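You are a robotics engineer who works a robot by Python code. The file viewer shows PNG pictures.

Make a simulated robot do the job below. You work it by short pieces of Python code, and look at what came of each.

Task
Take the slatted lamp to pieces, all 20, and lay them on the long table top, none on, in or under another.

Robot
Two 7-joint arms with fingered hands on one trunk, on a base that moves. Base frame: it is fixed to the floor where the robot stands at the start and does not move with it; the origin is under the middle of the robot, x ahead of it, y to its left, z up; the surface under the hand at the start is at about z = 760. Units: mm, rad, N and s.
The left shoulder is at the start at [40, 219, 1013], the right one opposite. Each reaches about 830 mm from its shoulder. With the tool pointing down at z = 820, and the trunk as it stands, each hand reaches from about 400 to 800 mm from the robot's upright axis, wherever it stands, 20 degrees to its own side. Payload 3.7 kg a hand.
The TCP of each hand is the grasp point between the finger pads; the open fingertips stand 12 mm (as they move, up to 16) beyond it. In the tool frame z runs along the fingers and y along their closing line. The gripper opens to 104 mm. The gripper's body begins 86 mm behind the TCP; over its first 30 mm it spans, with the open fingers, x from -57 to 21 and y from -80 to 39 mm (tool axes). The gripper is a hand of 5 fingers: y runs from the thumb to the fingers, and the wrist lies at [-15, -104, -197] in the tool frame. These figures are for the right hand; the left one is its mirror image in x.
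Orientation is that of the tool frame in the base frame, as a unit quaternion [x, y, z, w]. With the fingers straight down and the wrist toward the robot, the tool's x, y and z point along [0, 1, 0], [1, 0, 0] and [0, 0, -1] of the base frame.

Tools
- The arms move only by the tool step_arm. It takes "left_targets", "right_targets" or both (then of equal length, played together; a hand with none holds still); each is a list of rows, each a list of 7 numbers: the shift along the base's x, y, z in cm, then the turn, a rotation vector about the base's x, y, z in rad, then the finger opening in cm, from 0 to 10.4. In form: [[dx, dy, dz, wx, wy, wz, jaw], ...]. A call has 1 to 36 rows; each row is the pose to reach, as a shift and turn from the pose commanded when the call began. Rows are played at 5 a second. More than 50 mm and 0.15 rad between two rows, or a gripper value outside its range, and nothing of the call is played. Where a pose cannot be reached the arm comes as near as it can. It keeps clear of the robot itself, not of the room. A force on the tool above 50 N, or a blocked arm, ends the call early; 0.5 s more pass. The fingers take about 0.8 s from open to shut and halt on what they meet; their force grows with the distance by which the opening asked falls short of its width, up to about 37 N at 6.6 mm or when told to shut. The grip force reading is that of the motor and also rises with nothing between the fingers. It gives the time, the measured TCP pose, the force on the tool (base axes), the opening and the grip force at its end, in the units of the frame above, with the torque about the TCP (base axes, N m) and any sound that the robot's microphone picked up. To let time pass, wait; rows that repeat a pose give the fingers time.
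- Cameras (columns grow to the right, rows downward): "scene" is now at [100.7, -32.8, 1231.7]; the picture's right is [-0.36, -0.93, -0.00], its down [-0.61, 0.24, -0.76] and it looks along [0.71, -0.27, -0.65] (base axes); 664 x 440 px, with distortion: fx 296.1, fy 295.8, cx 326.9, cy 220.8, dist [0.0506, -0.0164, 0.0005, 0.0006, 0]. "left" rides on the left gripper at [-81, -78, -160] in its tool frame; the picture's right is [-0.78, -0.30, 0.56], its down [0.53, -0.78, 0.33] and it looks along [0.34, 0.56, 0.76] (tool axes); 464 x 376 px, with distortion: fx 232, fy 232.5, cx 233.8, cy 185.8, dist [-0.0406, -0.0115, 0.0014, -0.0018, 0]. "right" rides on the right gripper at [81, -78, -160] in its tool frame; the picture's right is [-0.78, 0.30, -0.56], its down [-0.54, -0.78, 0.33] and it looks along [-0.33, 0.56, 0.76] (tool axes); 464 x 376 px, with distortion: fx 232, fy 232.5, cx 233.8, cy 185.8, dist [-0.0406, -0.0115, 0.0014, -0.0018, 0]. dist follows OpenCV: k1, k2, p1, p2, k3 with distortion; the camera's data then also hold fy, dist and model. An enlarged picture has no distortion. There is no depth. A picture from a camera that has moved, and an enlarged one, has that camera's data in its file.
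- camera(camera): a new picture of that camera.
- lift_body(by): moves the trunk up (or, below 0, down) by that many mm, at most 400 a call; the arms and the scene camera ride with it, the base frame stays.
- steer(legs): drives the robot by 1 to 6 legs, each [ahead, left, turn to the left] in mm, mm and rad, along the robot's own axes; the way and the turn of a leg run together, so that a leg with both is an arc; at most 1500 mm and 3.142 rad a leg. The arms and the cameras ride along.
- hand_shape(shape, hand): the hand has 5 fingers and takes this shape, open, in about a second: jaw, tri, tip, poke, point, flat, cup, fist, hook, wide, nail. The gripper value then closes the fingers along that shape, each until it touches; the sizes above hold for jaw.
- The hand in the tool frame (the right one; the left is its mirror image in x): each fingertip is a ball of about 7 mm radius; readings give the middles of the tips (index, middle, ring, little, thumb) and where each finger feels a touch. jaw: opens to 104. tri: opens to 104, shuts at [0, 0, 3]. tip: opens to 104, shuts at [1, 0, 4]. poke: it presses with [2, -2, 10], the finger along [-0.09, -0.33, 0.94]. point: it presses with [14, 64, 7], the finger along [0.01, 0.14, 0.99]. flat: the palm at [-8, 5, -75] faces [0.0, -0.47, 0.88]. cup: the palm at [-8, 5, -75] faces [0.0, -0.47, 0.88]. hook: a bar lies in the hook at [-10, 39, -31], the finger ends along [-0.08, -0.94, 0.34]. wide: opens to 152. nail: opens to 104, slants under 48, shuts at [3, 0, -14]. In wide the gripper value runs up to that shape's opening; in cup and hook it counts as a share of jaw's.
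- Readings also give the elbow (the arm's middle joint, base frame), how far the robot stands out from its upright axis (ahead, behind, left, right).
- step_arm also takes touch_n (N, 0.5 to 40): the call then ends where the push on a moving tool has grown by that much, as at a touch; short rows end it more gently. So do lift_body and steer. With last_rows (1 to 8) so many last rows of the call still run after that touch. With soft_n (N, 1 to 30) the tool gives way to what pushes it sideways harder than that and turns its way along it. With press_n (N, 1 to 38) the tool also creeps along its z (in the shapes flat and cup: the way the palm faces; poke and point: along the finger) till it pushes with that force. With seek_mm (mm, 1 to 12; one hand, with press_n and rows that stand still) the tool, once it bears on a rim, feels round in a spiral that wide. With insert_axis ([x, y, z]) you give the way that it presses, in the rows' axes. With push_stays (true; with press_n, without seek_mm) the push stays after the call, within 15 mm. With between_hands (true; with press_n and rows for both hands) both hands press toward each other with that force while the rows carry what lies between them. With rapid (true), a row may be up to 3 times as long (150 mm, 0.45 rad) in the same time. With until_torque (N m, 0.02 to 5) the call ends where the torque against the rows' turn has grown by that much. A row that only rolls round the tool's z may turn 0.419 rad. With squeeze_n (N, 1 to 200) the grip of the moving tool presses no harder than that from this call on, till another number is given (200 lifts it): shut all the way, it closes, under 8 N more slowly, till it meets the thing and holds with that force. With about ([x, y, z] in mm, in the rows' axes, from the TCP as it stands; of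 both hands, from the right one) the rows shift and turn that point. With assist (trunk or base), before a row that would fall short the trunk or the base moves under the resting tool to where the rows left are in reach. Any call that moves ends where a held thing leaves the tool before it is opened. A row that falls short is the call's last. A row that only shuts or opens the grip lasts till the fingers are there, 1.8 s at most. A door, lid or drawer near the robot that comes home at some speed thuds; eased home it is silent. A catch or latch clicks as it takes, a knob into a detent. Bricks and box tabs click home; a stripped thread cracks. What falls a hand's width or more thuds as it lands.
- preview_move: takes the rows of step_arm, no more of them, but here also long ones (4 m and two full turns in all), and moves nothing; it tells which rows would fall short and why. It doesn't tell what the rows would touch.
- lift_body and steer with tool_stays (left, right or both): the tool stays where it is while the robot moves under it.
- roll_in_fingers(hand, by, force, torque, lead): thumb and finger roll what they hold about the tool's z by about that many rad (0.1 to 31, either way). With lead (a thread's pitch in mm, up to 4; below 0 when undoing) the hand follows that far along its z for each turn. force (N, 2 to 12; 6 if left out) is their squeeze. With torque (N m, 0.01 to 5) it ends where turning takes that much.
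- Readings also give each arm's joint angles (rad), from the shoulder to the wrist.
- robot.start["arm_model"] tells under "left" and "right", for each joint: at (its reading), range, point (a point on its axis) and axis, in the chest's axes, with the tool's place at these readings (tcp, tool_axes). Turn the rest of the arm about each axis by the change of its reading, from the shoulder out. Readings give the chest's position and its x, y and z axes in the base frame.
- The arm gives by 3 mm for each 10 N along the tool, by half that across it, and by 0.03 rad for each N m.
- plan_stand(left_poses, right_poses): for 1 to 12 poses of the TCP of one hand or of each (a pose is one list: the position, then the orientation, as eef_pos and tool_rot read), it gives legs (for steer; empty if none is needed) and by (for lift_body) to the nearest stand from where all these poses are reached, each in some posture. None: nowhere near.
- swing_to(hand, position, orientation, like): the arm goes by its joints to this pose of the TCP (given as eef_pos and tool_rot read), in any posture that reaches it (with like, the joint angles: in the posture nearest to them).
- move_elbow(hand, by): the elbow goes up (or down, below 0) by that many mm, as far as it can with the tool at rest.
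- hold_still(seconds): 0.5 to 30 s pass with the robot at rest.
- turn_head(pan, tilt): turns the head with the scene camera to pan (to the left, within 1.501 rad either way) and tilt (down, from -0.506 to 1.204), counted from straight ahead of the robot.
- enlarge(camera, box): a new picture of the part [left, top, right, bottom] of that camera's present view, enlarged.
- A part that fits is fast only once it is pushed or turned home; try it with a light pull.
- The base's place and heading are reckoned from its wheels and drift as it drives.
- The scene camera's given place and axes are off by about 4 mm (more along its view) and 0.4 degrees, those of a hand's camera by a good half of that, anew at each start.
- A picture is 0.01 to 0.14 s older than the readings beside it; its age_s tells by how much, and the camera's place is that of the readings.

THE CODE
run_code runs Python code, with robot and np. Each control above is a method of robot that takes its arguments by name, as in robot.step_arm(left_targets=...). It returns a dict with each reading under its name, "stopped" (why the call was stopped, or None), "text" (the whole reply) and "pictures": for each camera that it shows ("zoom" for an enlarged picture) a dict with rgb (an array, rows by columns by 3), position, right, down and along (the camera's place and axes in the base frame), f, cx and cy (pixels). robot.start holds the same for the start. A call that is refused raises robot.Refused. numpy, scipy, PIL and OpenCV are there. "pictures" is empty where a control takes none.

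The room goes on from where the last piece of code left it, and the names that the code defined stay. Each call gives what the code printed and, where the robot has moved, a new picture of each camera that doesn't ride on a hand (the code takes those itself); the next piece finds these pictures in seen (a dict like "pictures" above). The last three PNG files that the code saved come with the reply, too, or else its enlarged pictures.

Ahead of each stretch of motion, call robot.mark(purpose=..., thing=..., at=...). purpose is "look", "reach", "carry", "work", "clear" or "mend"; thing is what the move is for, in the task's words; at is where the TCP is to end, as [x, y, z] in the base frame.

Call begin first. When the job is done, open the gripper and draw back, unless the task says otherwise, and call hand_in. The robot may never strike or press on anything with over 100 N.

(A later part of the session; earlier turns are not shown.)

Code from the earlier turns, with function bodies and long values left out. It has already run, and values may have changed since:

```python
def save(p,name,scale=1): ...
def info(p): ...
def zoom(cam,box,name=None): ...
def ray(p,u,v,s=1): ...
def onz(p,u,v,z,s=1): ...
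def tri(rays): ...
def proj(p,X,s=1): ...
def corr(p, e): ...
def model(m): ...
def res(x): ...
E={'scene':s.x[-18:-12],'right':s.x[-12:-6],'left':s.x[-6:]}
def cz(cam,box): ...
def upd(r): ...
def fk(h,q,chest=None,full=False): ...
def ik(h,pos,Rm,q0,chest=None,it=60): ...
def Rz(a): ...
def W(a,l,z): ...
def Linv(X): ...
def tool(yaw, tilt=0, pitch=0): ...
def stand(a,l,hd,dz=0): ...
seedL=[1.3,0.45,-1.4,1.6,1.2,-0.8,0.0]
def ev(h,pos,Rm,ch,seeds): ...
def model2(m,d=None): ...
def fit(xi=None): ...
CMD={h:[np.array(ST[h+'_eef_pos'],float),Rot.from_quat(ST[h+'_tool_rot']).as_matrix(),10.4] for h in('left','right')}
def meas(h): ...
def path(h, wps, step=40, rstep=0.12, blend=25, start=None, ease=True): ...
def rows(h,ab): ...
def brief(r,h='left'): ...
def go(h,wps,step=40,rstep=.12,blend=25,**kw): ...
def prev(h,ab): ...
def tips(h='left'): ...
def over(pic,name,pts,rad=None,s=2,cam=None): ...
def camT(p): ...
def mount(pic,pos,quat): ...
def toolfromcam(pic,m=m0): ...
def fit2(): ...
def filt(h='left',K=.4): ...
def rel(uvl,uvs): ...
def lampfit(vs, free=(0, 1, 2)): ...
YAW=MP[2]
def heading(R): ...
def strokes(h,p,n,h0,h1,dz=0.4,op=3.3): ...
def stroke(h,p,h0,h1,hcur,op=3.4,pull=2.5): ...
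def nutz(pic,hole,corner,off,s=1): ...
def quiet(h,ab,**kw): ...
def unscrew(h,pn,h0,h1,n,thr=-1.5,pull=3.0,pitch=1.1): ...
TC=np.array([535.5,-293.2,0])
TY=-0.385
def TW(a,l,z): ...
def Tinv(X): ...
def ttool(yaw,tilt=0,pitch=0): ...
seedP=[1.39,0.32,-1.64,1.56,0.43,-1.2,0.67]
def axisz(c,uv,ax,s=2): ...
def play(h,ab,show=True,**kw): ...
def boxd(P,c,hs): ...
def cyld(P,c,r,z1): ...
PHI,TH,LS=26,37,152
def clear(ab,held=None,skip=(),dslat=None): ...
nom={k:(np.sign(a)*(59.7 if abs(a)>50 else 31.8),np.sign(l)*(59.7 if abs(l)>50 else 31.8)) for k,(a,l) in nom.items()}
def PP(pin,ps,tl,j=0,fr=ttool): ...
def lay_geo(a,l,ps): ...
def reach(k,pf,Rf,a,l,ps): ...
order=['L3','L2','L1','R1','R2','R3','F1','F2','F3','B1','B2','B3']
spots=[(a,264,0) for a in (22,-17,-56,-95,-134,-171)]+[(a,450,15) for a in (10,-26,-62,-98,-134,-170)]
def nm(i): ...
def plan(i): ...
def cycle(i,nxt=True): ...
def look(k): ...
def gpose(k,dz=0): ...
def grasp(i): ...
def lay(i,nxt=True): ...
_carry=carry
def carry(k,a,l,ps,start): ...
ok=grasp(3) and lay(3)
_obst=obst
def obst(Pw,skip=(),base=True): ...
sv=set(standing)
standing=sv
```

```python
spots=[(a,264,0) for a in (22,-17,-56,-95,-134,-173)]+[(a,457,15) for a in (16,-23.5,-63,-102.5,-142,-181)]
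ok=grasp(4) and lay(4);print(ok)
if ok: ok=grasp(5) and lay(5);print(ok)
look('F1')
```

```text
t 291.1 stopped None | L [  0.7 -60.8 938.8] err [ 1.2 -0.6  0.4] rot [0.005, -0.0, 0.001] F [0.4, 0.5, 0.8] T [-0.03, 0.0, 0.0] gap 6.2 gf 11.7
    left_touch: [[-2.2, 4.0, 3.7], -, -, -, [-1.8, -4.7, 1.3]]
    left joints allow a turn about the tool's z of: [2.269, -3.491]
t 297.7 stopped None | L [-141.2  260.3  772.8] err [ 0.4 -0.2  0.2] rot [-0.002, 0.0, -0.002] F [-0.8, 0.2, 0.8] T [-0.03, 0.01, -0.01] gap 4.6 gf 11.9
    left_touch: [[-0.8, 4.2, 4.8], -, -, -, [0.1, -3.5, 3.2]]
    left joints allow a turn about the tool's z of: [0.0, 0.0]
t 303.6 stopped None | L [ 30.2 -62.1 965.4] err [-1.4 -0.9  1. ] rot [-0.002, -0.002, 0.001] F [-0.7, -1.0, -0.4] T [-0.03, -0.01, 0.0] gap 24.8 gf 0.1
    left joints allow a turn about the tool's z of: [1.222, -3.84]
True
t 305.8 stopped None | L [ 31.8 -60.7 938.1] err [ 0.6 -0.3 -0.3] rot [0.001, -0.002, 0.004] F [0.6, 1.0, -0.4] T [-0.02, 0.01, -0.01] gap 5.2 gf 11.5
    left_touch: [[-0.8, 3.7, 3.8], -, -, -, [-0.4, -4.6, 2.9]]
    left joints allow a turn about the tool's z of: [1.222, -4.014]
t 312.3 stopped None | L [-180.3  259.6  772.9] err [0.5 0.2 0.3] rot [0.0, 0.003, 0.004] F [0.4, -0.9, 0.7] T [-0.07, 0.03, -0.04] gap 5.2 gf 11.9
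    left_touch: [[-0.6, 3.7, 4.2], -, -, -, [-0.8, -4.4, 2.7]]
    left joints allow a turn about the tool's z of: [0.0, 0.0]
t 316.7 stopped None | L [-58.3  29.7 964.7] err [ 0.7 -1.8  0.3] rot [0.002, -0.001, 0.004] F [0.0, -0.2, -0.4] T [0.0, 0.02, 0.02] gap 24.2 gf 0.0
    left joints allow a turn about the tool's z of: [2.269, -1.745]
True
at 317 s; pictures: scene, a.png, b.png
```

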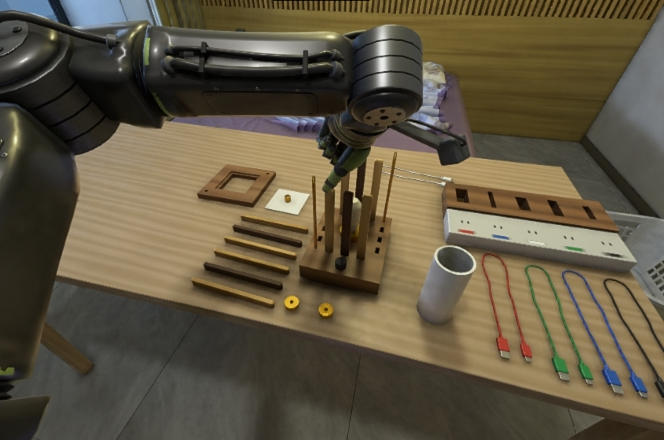

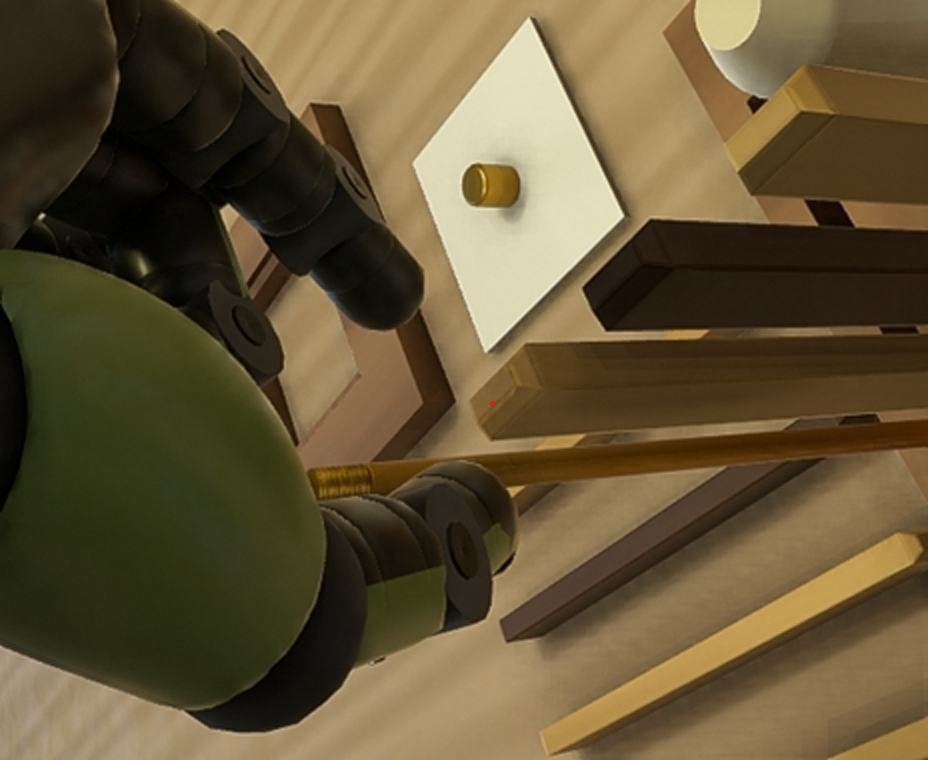

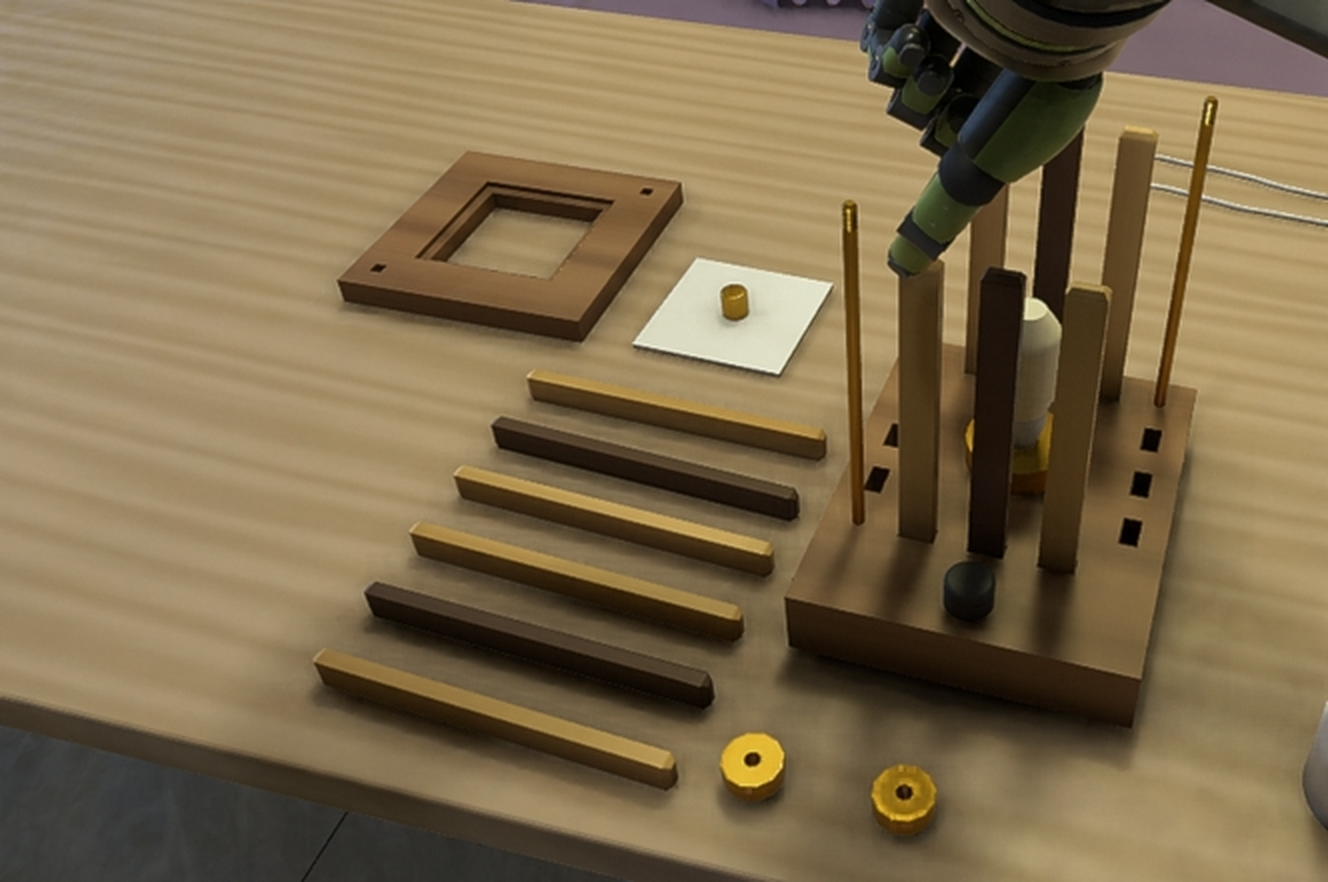

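```python
for k in ('F1','F2','F3'): nom[k]=(-59.0,nom[k][1])
sv=set(standing)
for i in range(6,12):
    up,ab,dn=plan(i);standing.discard(order[i])
    print(order[i],clear(ab+dn,held=True,skip=(order[i],)),robot.preview_move(left_targets=rows('left',up+ab+dn))['text'].split('\n')[0])
standing=sv
```

```text
F1 {'s:F2': (17, 0), 's:rod1': (17, 0), 's:frame': (5, 13)} every row is in reach
F2 {'h:laidF1': (4, 20), 's:F3': (17, 0), 's:sw': (17, 0), 's:laidL3': (19, 14)} every row is in reach
F3 {'h:laidF2': (4, 20), 's:laidL2': (19, 14)} every row is in reach
B1 {'h:laidF3': (4, 19), 's:laidL1': (19, 11)} every row is in reach
B2 {'h:laidB1': (4, 20), 's:laidR1': (19, 14)} every row is in reach
B3 {'h:laidB2': (4, 21), 's:laidR2': (19, 15)} every row is in reach
at 317 s; pictures: scene
```

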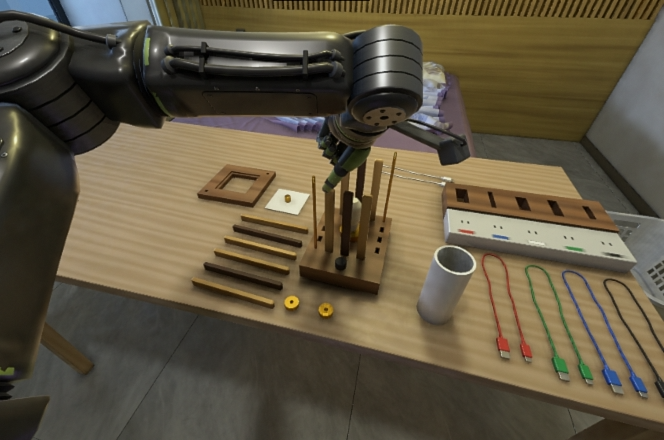

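```python
spots=spots[:6]+[(a,456,12) for a in (14,-25,-64,-103,-142,-181)]
up,ab,dn=plan(6);t_=robot.preview_move(left_targets=rows('left',up+ab+dn))['text'].split('\n')[0];print(t_,clear(ab+dn,held=True,skip=('F1',)))
if 'every' in t_:
    ok=grasp(6) and lay(6);print(ok)
A=zoom('left',[190,160,310,290]);over(corr(A,E['left']),'a.png',[W(*nom['F2'],947.3)]);save(zoom('scene',[70,130,420,330]),'b.png',2)
```

```text
every row is in reach {'s:F2': (17, 0), 's:rod1': (17, 0), 's:frame': (15, 13), 's:laidL3': (21, 11)}
t 319.3 stopped None | L [-57.9  31.6 937.8] err [ 1.2 -0.1 -0.6] rot [-0.001, -0.0, 0.004] F [0.4, -0.6, 0.3] T [0.01, -0.03, 0.01] gap 11.1 gf 12.1
    left_touch: [[-2.4, 3.3, 3.7], -, -, -, [-0.6, -4.0, 2.0]]
    left joints allow a turn about the tool's z of: [2.443, -1.745]
t 324.9 stopped None | L [  0.8 456.4 772.8] err [ 0.6 -0.5  0.2] rot [0.0, 0.0, 0.002] F [-0.5, 0.3, -0.3] T [-0.03, -0.01, 0.03] gap 11.0 gf 11.5
    left_touch: [[-1.5, 3.9, 2.6], -, -, -, [-0.9, -3.8, 1.6]]
    left joints allow a turn about the tool's z of: [0.0, -1.396]
t 330.5 stopped None | L [-58.4  -1.  964.4] err [ 0.4 -0.5 -0. ] rot [0.001, 0.001, 0.003] F [0.4, -0.9, -0.5] T [0.01, -0.03, 0.01] gap 24.4 gf 0.1
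    left joints allow a turn about the tool's z of: [2.269, -1.571]
True
at 331 s; pictures: scene, a.png, b.png
```

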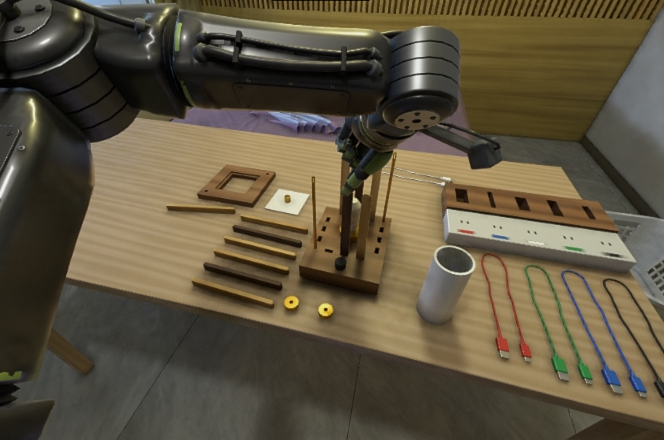

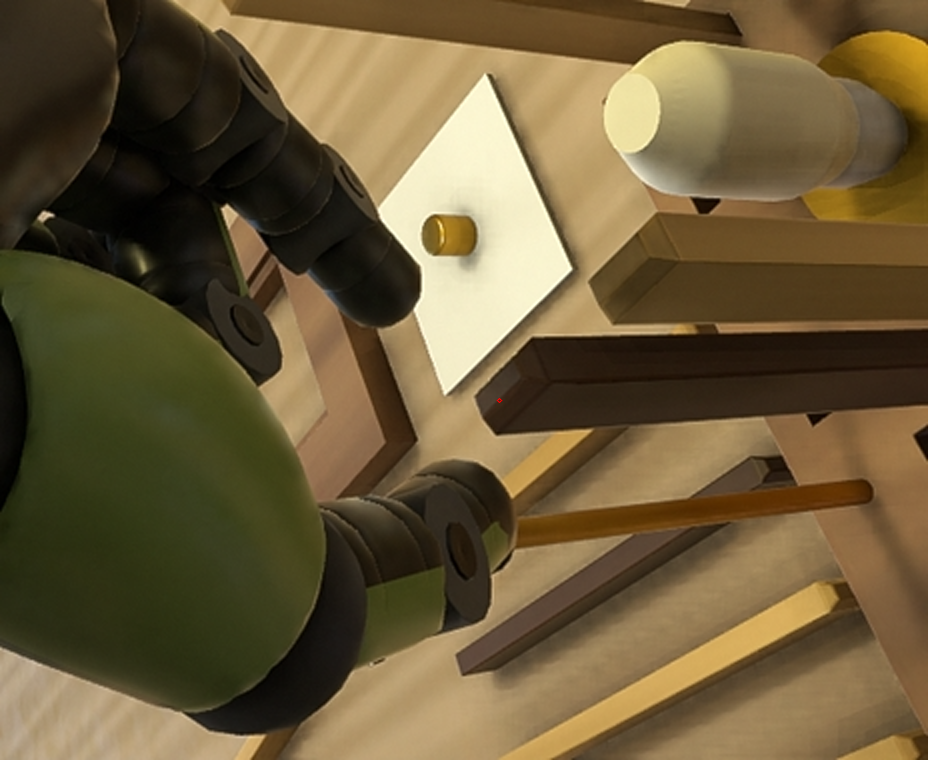

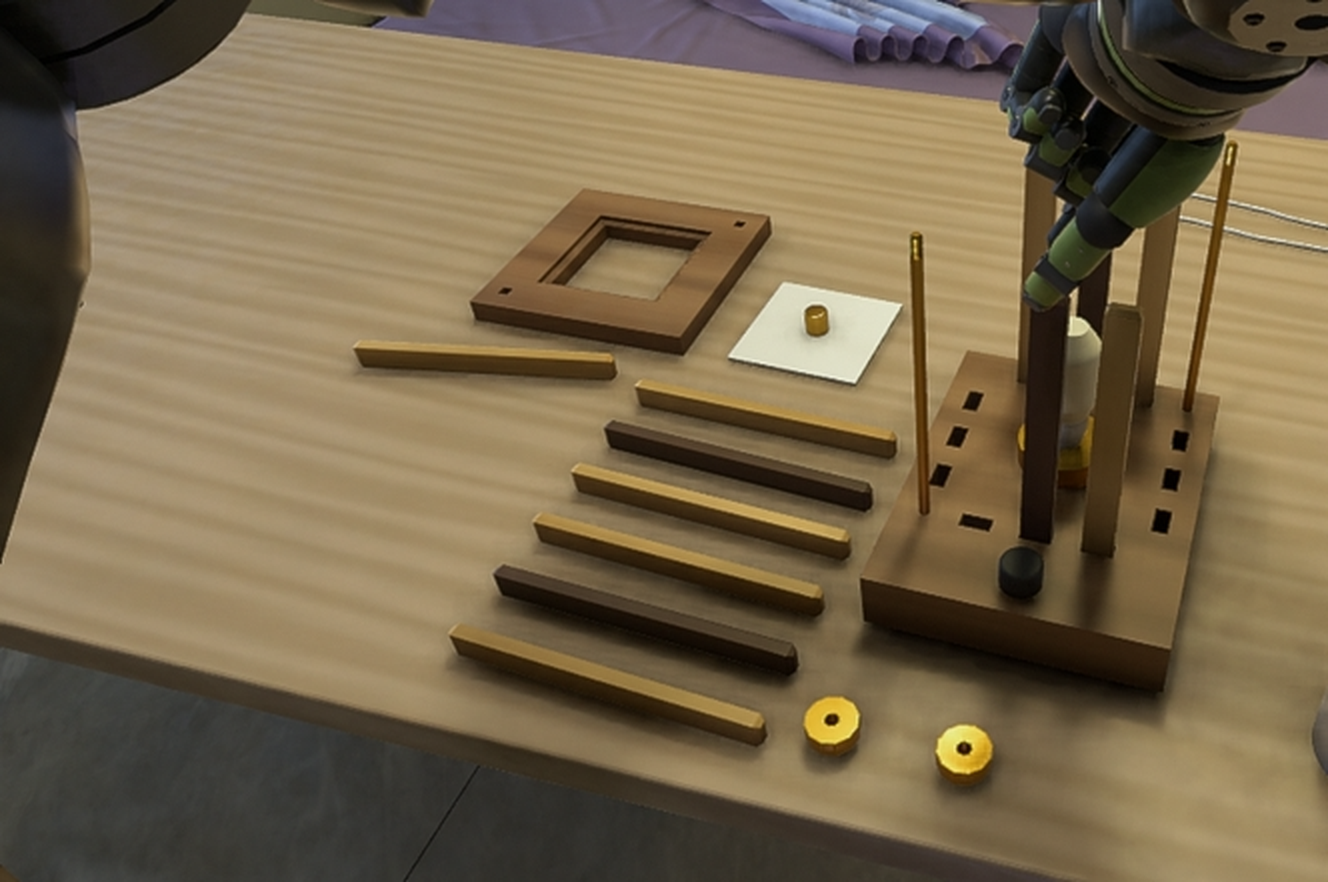

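```python
nom['F2']=(-58.2,nom['F2'][1])
ok=grasp(7) and lay(7);print(ok)
if ok: ok=grasp(8) and lay(8);print(ok)
A=zoom('left',[190,160,310,290]);over(corr(A,E['left']),'a.png',[W(*nom['B1'],947.3)]);save(zoom('scene',[70,130,420,330]),'b.png',2)
```

```text
t 332.7 stopped None | L [-58.2  -2.7 939. ] err [-0.8 -1.8  0.6] rot [0.001, 0.001, 0.003] F [-0.3, 0.9, 0.9] T [0.0, -0.02, -0.01] gap 5.4 gf 11.9
    left_touch: [[-0.5, 3.0, 4.6], -, -, -, [0.3, -5.0, 1.6]]
    left joints allow a turn about the tool's z of: [2.269, -1.571]
t 338.5 stopped None | L [-40.3 454.9 773.5] err [-1.5  0.   0.9] rot [0.0, 0.003, 0.001] F [0.2, -0.1, 1.4] T [0.02, -0.01, 0.01] gap 5.4 gf 11.8
    left_touch: [[-1.2, 2.8, 4.1], -, -, -, [0.1, -4.4, 1.4]]
    left joints allow a turn about the tool's z of: [0.349, -1.745]
t 344.3 stopped None | L [-58.4 -32.1 964.2] err [ 0.7  0.1 -0.2] rot [0.002, 0.004, 0.005] F [0.6, 1.1, 0.6] T [-0.02, 0.03, -0.02] gap 23.9 gf 0.1
    left joints allow a turn about the tool's z of: [2.269, -1.222]
True
t 346.1 stopped None | L [-59.2 -32.7 938.8] err [-0.3 -0.1  0.4] rot [0.002, 0.004, 0.005] F [0.6, -0.4, 0.0] T [-0.01, -0.01, -0.01] gap 7.3 gf 12.1
    left_touch: [[-1.5, 2.8, 3.4], -, -, -, [0.2, -4.6, 2.0]]
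    left joints allow a turn about the tool's z of: [2.269, -1.396]
t 352.0 stopped None | L [-78.1 454.9 772.4] err [ 0.1  0.7 -0.2] rot [0.002, 0.002, 0.003] F [0.2, 0.1, 0.6] T [-0.02, 0.0, 0.01] gap 5.9 gf 12.1
    left_touch: [[-3.6, 4.2, 4.3], -, -, -, [-3.6, -4.5, 2.4]]
    left joints allow a turn about the tool's z of: [0.524, -1.92]
t 357.7 stopped None | L [ 60.3  30.6 963.3] err [ 0.3 -0.7 -1.1] rot [-0.0, 0.003, 0.005] F [-0.2, -0.5, -0.7] T [0.0, 0.0, 0.01] gap 23.6 gf 0.0
    left joints allow a turn about the tool's z of: [1.222, -1.222]
True
at 358 s; pictures: scene, a.png, b.png
```

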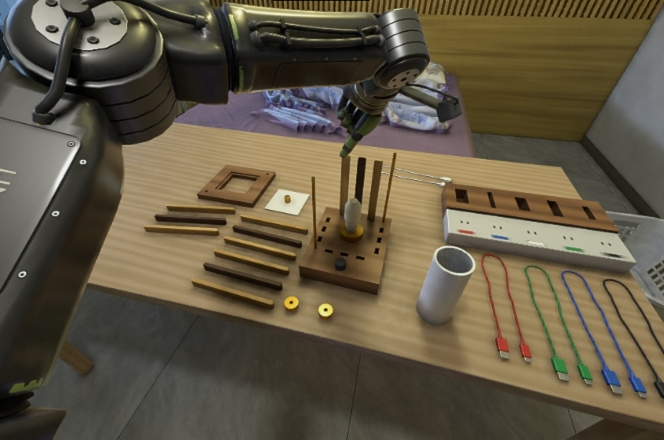

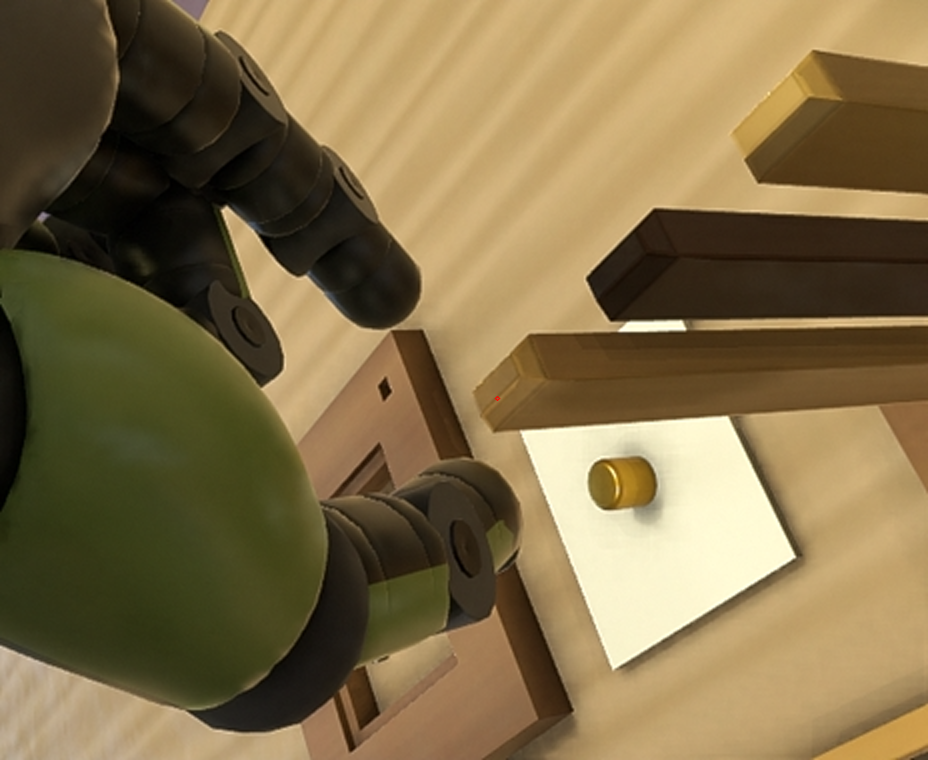

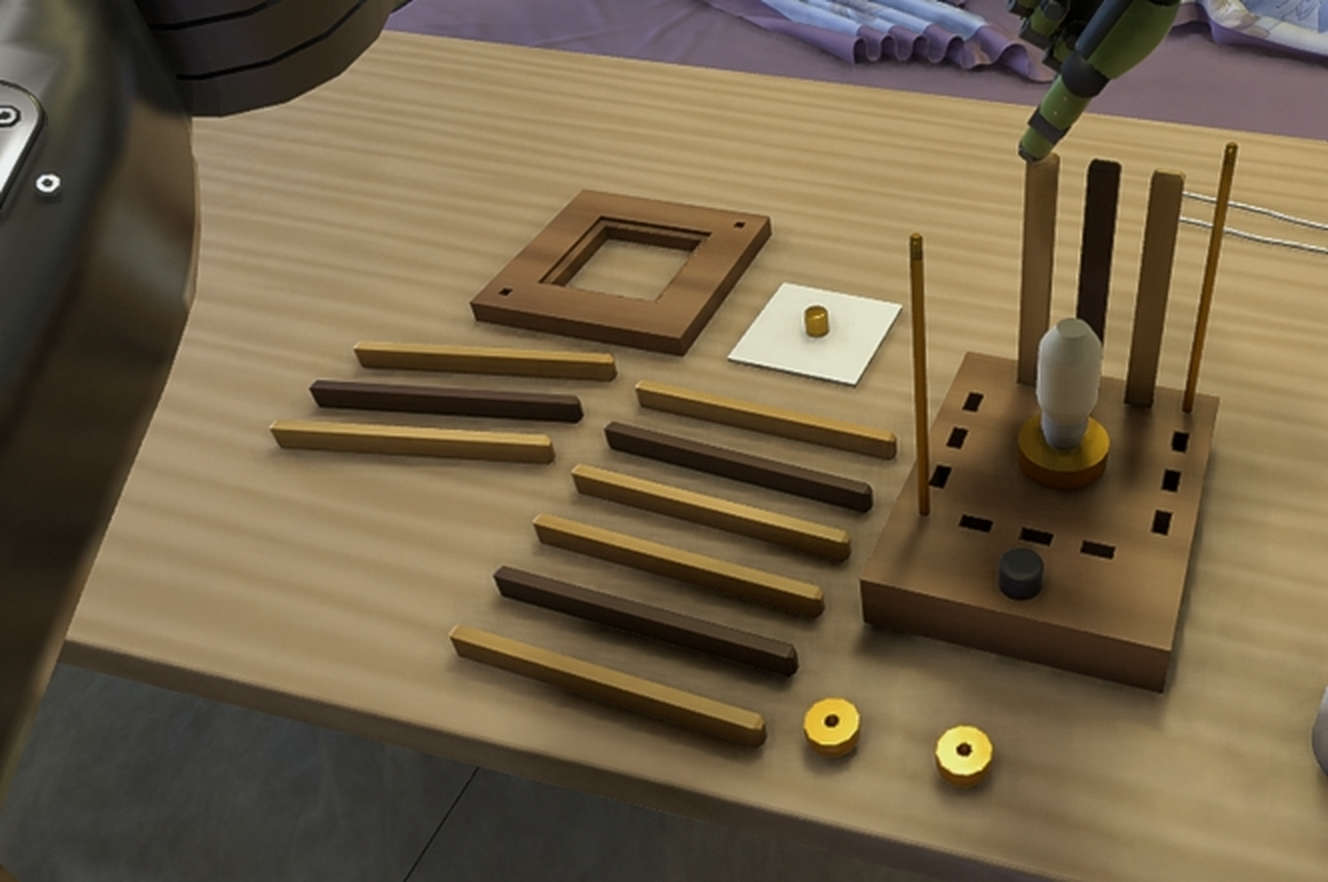

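```python
for k in ('B1','B2','B3'): nom[k]=(61.2,nom[k][1]+0.3)
ok=grasp(9) and lay(9);print(ok)
if ok: ok=grasp(10) and lay(10);print(ok)
A=zoom('left',[190,160,310,290]);over(corr(A,E['left']),'a.png',[W(*nom['B3'],947.3)]);save(zoom('scene',[70,130,420,330]),'b.png',2)
```

```text
t 359.5 stopped None | L [ 62.2  32.3 938.5] err [1.2 0.4 0.1] rot [-0.001, -0.0, 0.004] F [0.5, 0.6, -0.4] T [0.0, -0.01, -0.02] gap 12.7 gf 12.3
    left_touch: [[-1.8, 2.9, 2.3], -, -, -, [-0.9, -5.0, 1.8]]
    left joints allow a turn about the tool's z of: [1.396, -1.222]
t 365.2 stopped None | L [-117.6  452.7  772.7] err [-0.9 -0.1  0.1] rot [-0.0, 0.003, -0.0] F [-0.1, -0.1, -0.1] T [-0.04, 0.01, -0.01] gap 8.6 gf 12.1
    left_touch: [[-2.2, 3.7, 2.5], -, -, -, [-1.7, -3.9, 2.4]]
    left joints allow a turn about the tool's z of: [0.175, -2.269]
t 371.1 stopped None | L [ 61.3  -0.2 964. ] err [ 0.2  0.1 -0.4] rot [0.004, 0.001, 0.0] F [-0.5, 0.1, -0.3] T [0.04, -0.01, 0.01] gap 25.2 gf 0.0
    left joints allow a turn about the tool's z of: [1.222, -1.047]
True
t 373.0 stopped None | L [ 60.6  -0.2 937.3] err [-0.4  0.4 -1.1] rot [0.004, 0.001, 0.0] F [-0.3, -0.6, 0.3] T [0.02, 0.0, 0.0] gap 11.1 gf 12.2
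    left_touch: [[-0.5, 3.9, 3.0], -, -, -, [-0.5, -4.0, 2.0]]
    left joints allow a turn about the tool's z of: [1.222, -1.047]
t 378.7 stopped None | L [-156.1  451.3  773.2] err [-0.5 -0.5  0.6] rot [-0.0, 0.004, -0.004] F [0.3, -1.0, -0.4] T [-0.07, 0.02, 0.0] gap 11.8 gf 12.0
    left_touch: [[-1.3, 4.9, 2.4], -, -, -, [-1.0, -3.6, 1.4]]
    left joints allow a turn about the tool's z of: [0.175, -2.618]
t 384.7 stopped None | L [ 61.4 -32.1 963.8] err [ 0.2  0.  -0.6] rot [0.001, -0.001, -0.0] F [-1.2, 0.7, -0.4] T [0.0, 0.01, 0.03] gap 22.2 gf 0.1
    left joints allow a turn about the tool's z of: [1.047, -0.873]
True
at 385 s; pictures: scene, a.png, b.png
```

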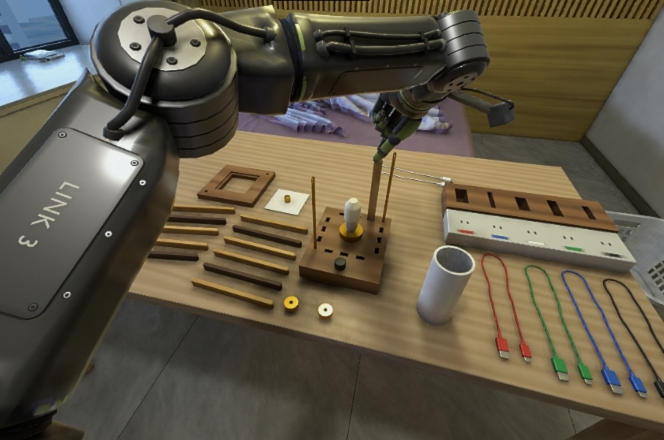

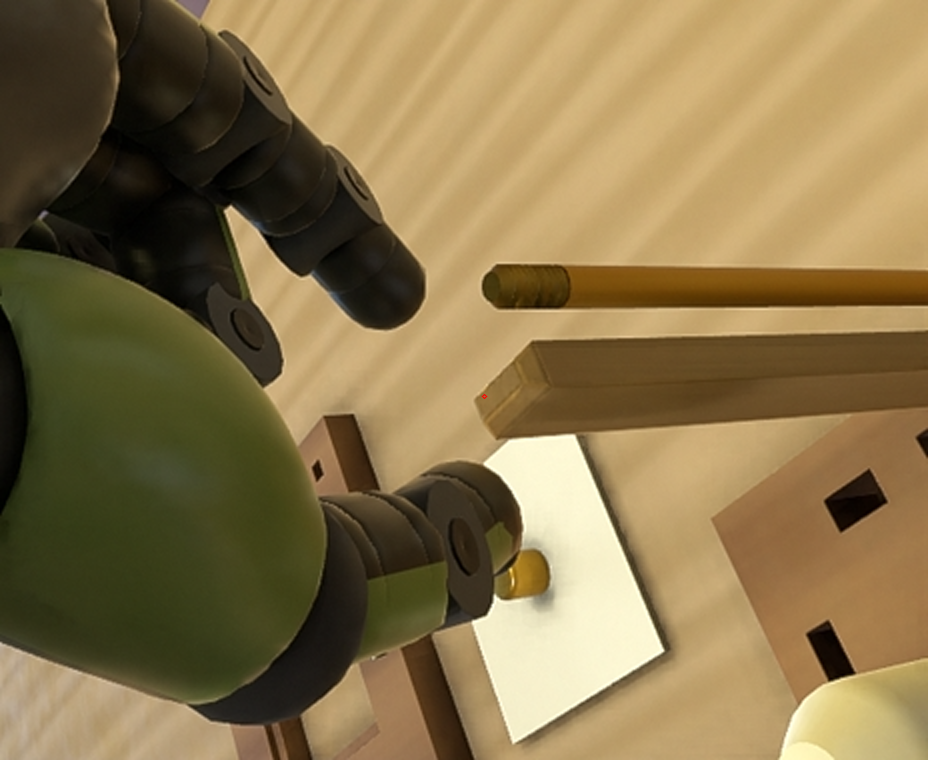

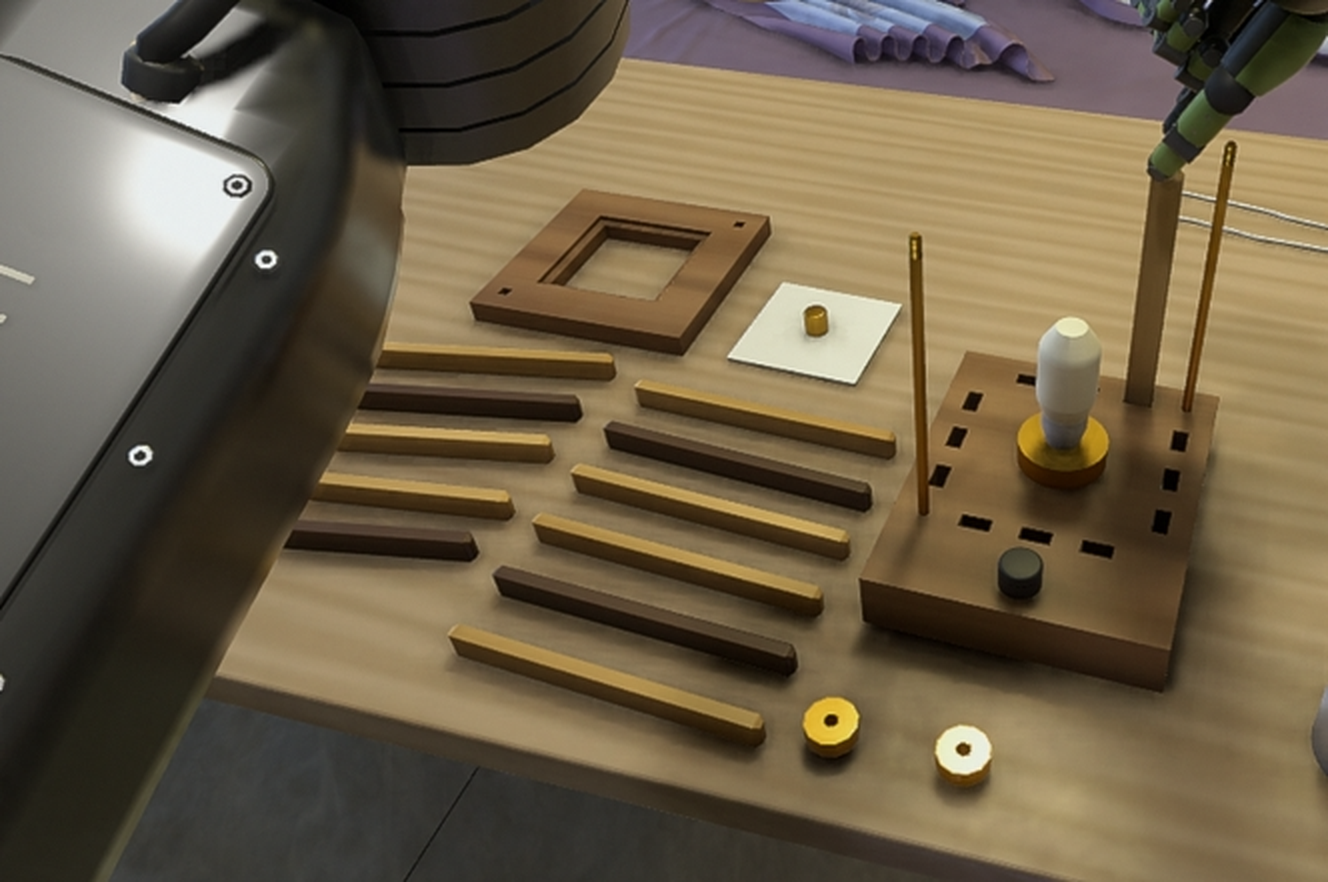

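```python
print(spots[11])
ok=grasp(11) and lay(11,nxt=False);print(ok)
S1=zoom('scene',[322,190,382,248]);S2=zoom('scene',[318,248,364,282]);Z8=zoom('right',[0,0,80,100]);save(S1,'a.png',2);save(S2,'b.png',2);save(Z8,'c.png',2)
```

```text
(-181, 456, 12)
t 386.9 stopped None | L [ 61.4 -30.9 939.1] err [0.7 1.  0.7] rot [0.001, -0.001, -0.0] F [0.3, -0.7, -0.6] T [-0.04, -0.08, 0.0] gap 4.7 gf 11.8
    left_touch: [[-1.6, 4.1, 4.2], -, -, -, [-0.9, -3.5, 2.9]]
    left joints allow a turn about the tool's z of: [1.222, -0.873]
t 393.1 stopped None | L [-196.7  450.7  771.9] err [-1.8  0.6 -0.7] rot [0.001, 0.001, 0.004] F [0.3, -0.2, -1.2] T [-0.04, 0.0, 0.01] gap 4.2 gf 12.1
    left_touch: [[-2.7, 3.8, 3.8], -, -, -, [-2.5, -3.7, 2.6]]
    left joints allow a turn about the tool's z of: [0.349, -2.793]
True
at 393 s; pictures: scene, a.png, b.png, c.png
```

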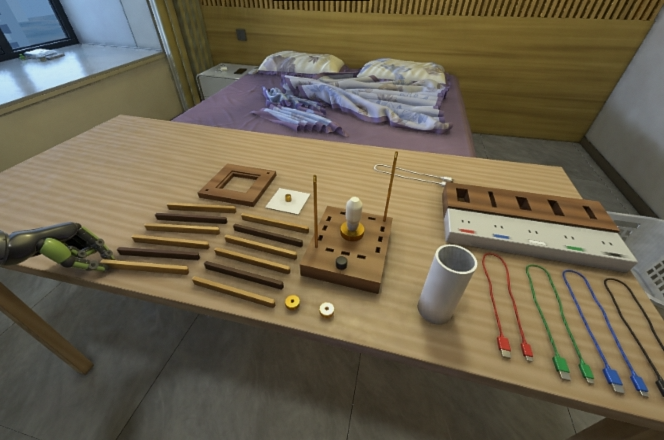

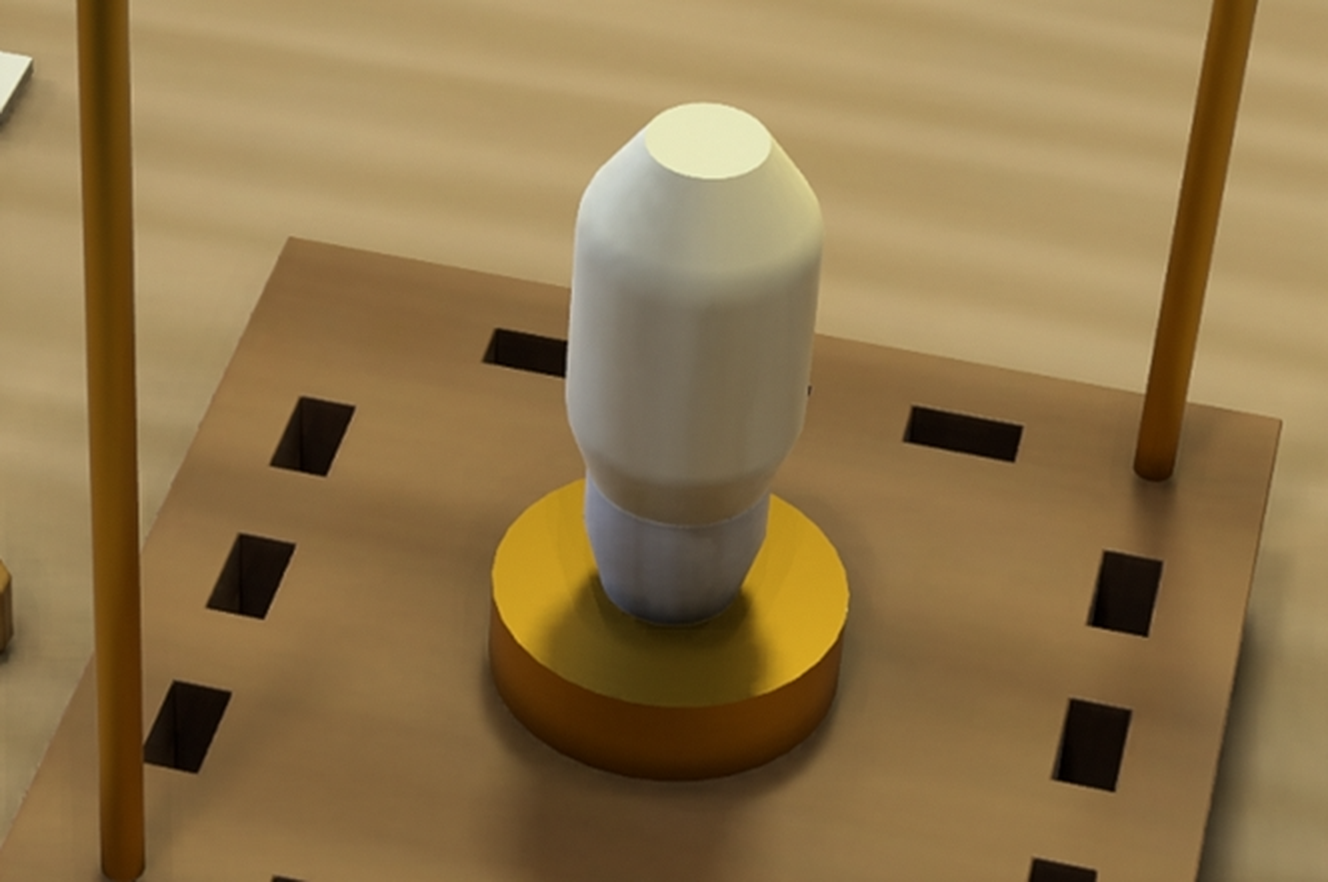

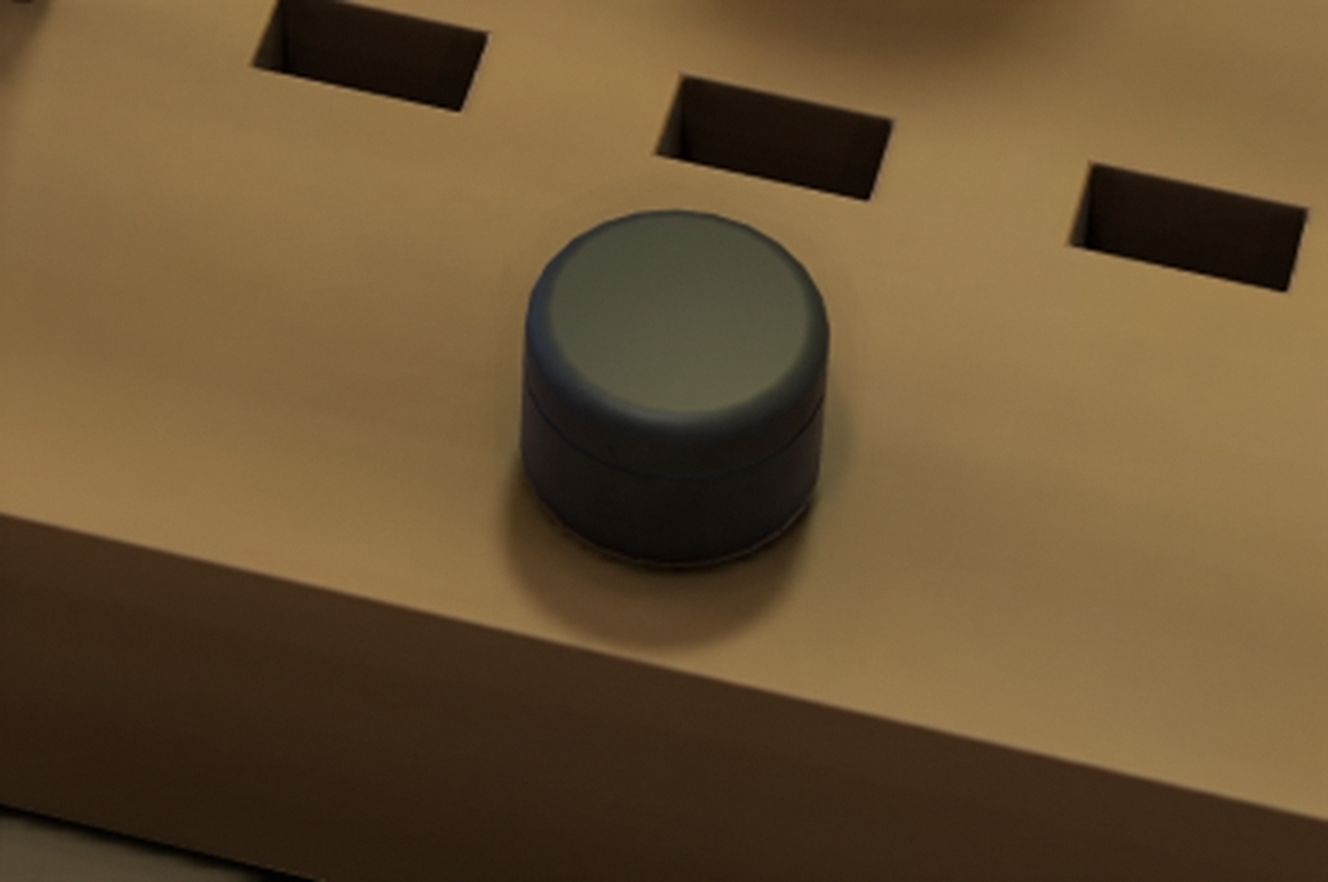

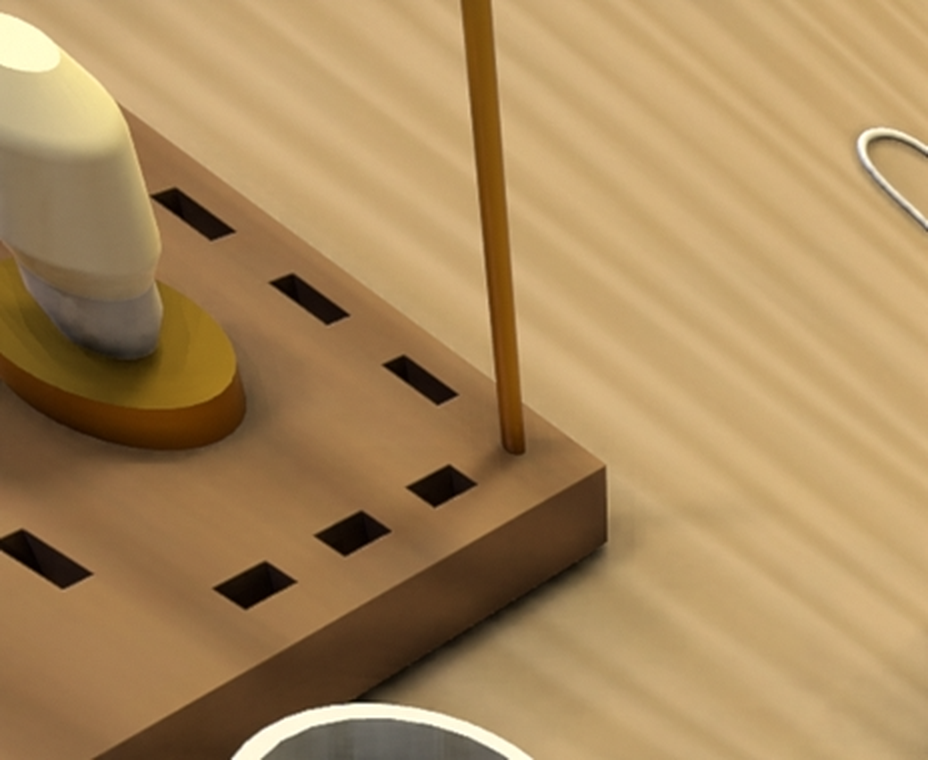

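```python
c=corr(S1,E['scene']);ax=W(0,0,0)
print('slots',[Linv(onz(c,*uv,794.5,2))[:2] for uv in [(313,436),(251,575),(188,727),(963,433),(1125,593),(1092,744)]])
ctr=(onz(c,251,575,794.5,2)+onz(c,1092,744,794.5,2))/2;print(Linv(ctr))
for n,uv,w in [('top',(708,140),(645,771)),('cyl top',(699,232),(576,823)),('cyl bot',(686,400),(566,806)),('neck',(677,480),(585,770)),('sock top',(670,587),(492,849))]:
    X=axisz(c,uv,ctr);print(n,Linv(X),(w[1]-w[0])/2/c['f']*np.dot(X-c['position'],c['along']))
c2=corr(S2,E['scene'])
print('slot F2',Linv(onz(c2,774,137,794.5,2)))
for z in (808,810,812): 
    X=onz(c2,679,312,z,2);print('knob top',Linv(X),304/2/c2['f']*np.dot(X-c2['position'],c2['along']))
print('knob foot front',Linv(onz(c2,668,567,795,2)))
for a,l,ps in [(-90,560,80),(-90,560,60),(-60,550,75),(150,30,-20)]: print(a,l,ps,ev('left',TW(a,l,778),ttool(ps,-42),None,[seedP,seedL])[0])
q=[1.69,0.55,-1.29,1.4,1.57,-1.29,0.07]
for seq in ([-45,-75,-90,-105,-120,-135],[-15,15,45,60,75]):
    q=[1.69,0.55,-1.29,1.4,1.57,-1.29,0.07]
    for hd in seq:
        q,ep,er,mg,el=ik('left',W(0,0,868),tool(hd),q);print(hd,round(ep,1),round(mg,2),end=' | ')
```

```text
slots [array([35.7, 60.9]), array([ 3.6, 61.2]), array([-28.8,  60.7]), array([ 63.5, -31.6]), array([ 35. , -59.7]), array([  2.9, -59.6])]
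[  3.3   0.8 794.5]
top [  3.3   0.5 885. ] 16.036581870019706
cyl top [  3.3   0.7 870.1] 31.970003468413083
cyl bot [  3.3   0.6 841.8] 32.053046139313196
neck [  3.2   0.9 827.6] 25.09041342277608
sock top [  3.3   0.6 808. ] 49.433498008415164
slot F2 [-57.1   1.1 794.5]
knob top [-88.2   1.4 808. ] 22.003780941821546
knob top [-89.9   1.1 810. ] 21.89890359401903
knob top [-91.7   0.7 812. ] 21.794026246216514
knob foot front [-100.8   -1.3  795. ]
-90 560 80 0.7205882668014216
-90 560 60 0.9115144960939026
-60 550 75 0.9075273769400436
150 30 -20 -0.10692110024806172
-45 0.0 0.85 | -75 0.0 0.68 | -90 0.0 0.53 | -105 0.0 0.36 | -120 0.1 0.18 | -135 1.6 0.01 | -15 0.0 0.76 | 15 0.0 0.52 | 45 0.0 0.36 | 60 0.0 0.28 | 75 0.0 0.2 |
at 393 s; pictures: none, as the robot has not moved
```

```python
pf,Rf,_=CMD['left'];pf=pf.copy()
robot.mark(purpose='clear',thing=nm(11),at=(pf+[0,0,30]).tolist())
r=play('left',[(pf,Rf,2.0),(pf+[0,0,8],Rf,2.3),(pf+[0,0,30],Rf,2.6)],show=False)
BC=W(1.8,0,0)
robot.mark(purpose='reach',thing='bulb',at=(BC+[0,0,868]).tolist())
ab=path('left',[(TW(-130,340,920),ttool(-25,-25),3.5),(W(-20,130,1010),tool(-75,-6),4.6),(BC+[0,0,1005],tool(-102),5.0),(BC+[0,0,950],tool(-108),5.0),(BC+[0,0,908],tool(-108),5.0)],step=44,rstep=.14,blend=30)
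print(len(ab),clear(ab));r=prev('left',ab)
if 'every row' in r['text']:
    r=play('left',ab);print(r['left_fingertips'],r['left_joint angles'])
    A=zoom('left',[190,160,310,290]);B=zoom('scene',[305,150,405,245]);save(A,'a.png',2);save(B,'b.png',2)
```

```text
19 {'h:bulb': (4, 18)}
every row is in reach
left fingertips at the last pose, as now bent (base frame): [[525.0, -307.0, 904.0], [547.0, -295.0, 955.0], [561.0, -304.0, 963.0], [569.0, -311.0, 971.0], [552.0, -277.0, 905.0]]
t 399.9 stopped None | L [  1.6   0.6 909.5] err [0.1 0.6 1.5] rot [0.003, 0.003, -0.001] F [-0.5, -0.3, 0.8] T [0.01, 0.0, 0.0] gap 49.5 gf 0.1
    left joints allow a turn about the tool's z of: [0.175, -3.84]
[[0.1, 31.8, 3.9], [9.1, -4.1, -47.1], [24.3, -7.3, -54.0], [37.0, -8.4, -61.7], [-0.3, -31.6, 3.3]] [1.766, 0.274, -1.684, 0.716, 2.382, -1.595, -1.429]
at 400 s; pictures: scene, a.png, b.png
```

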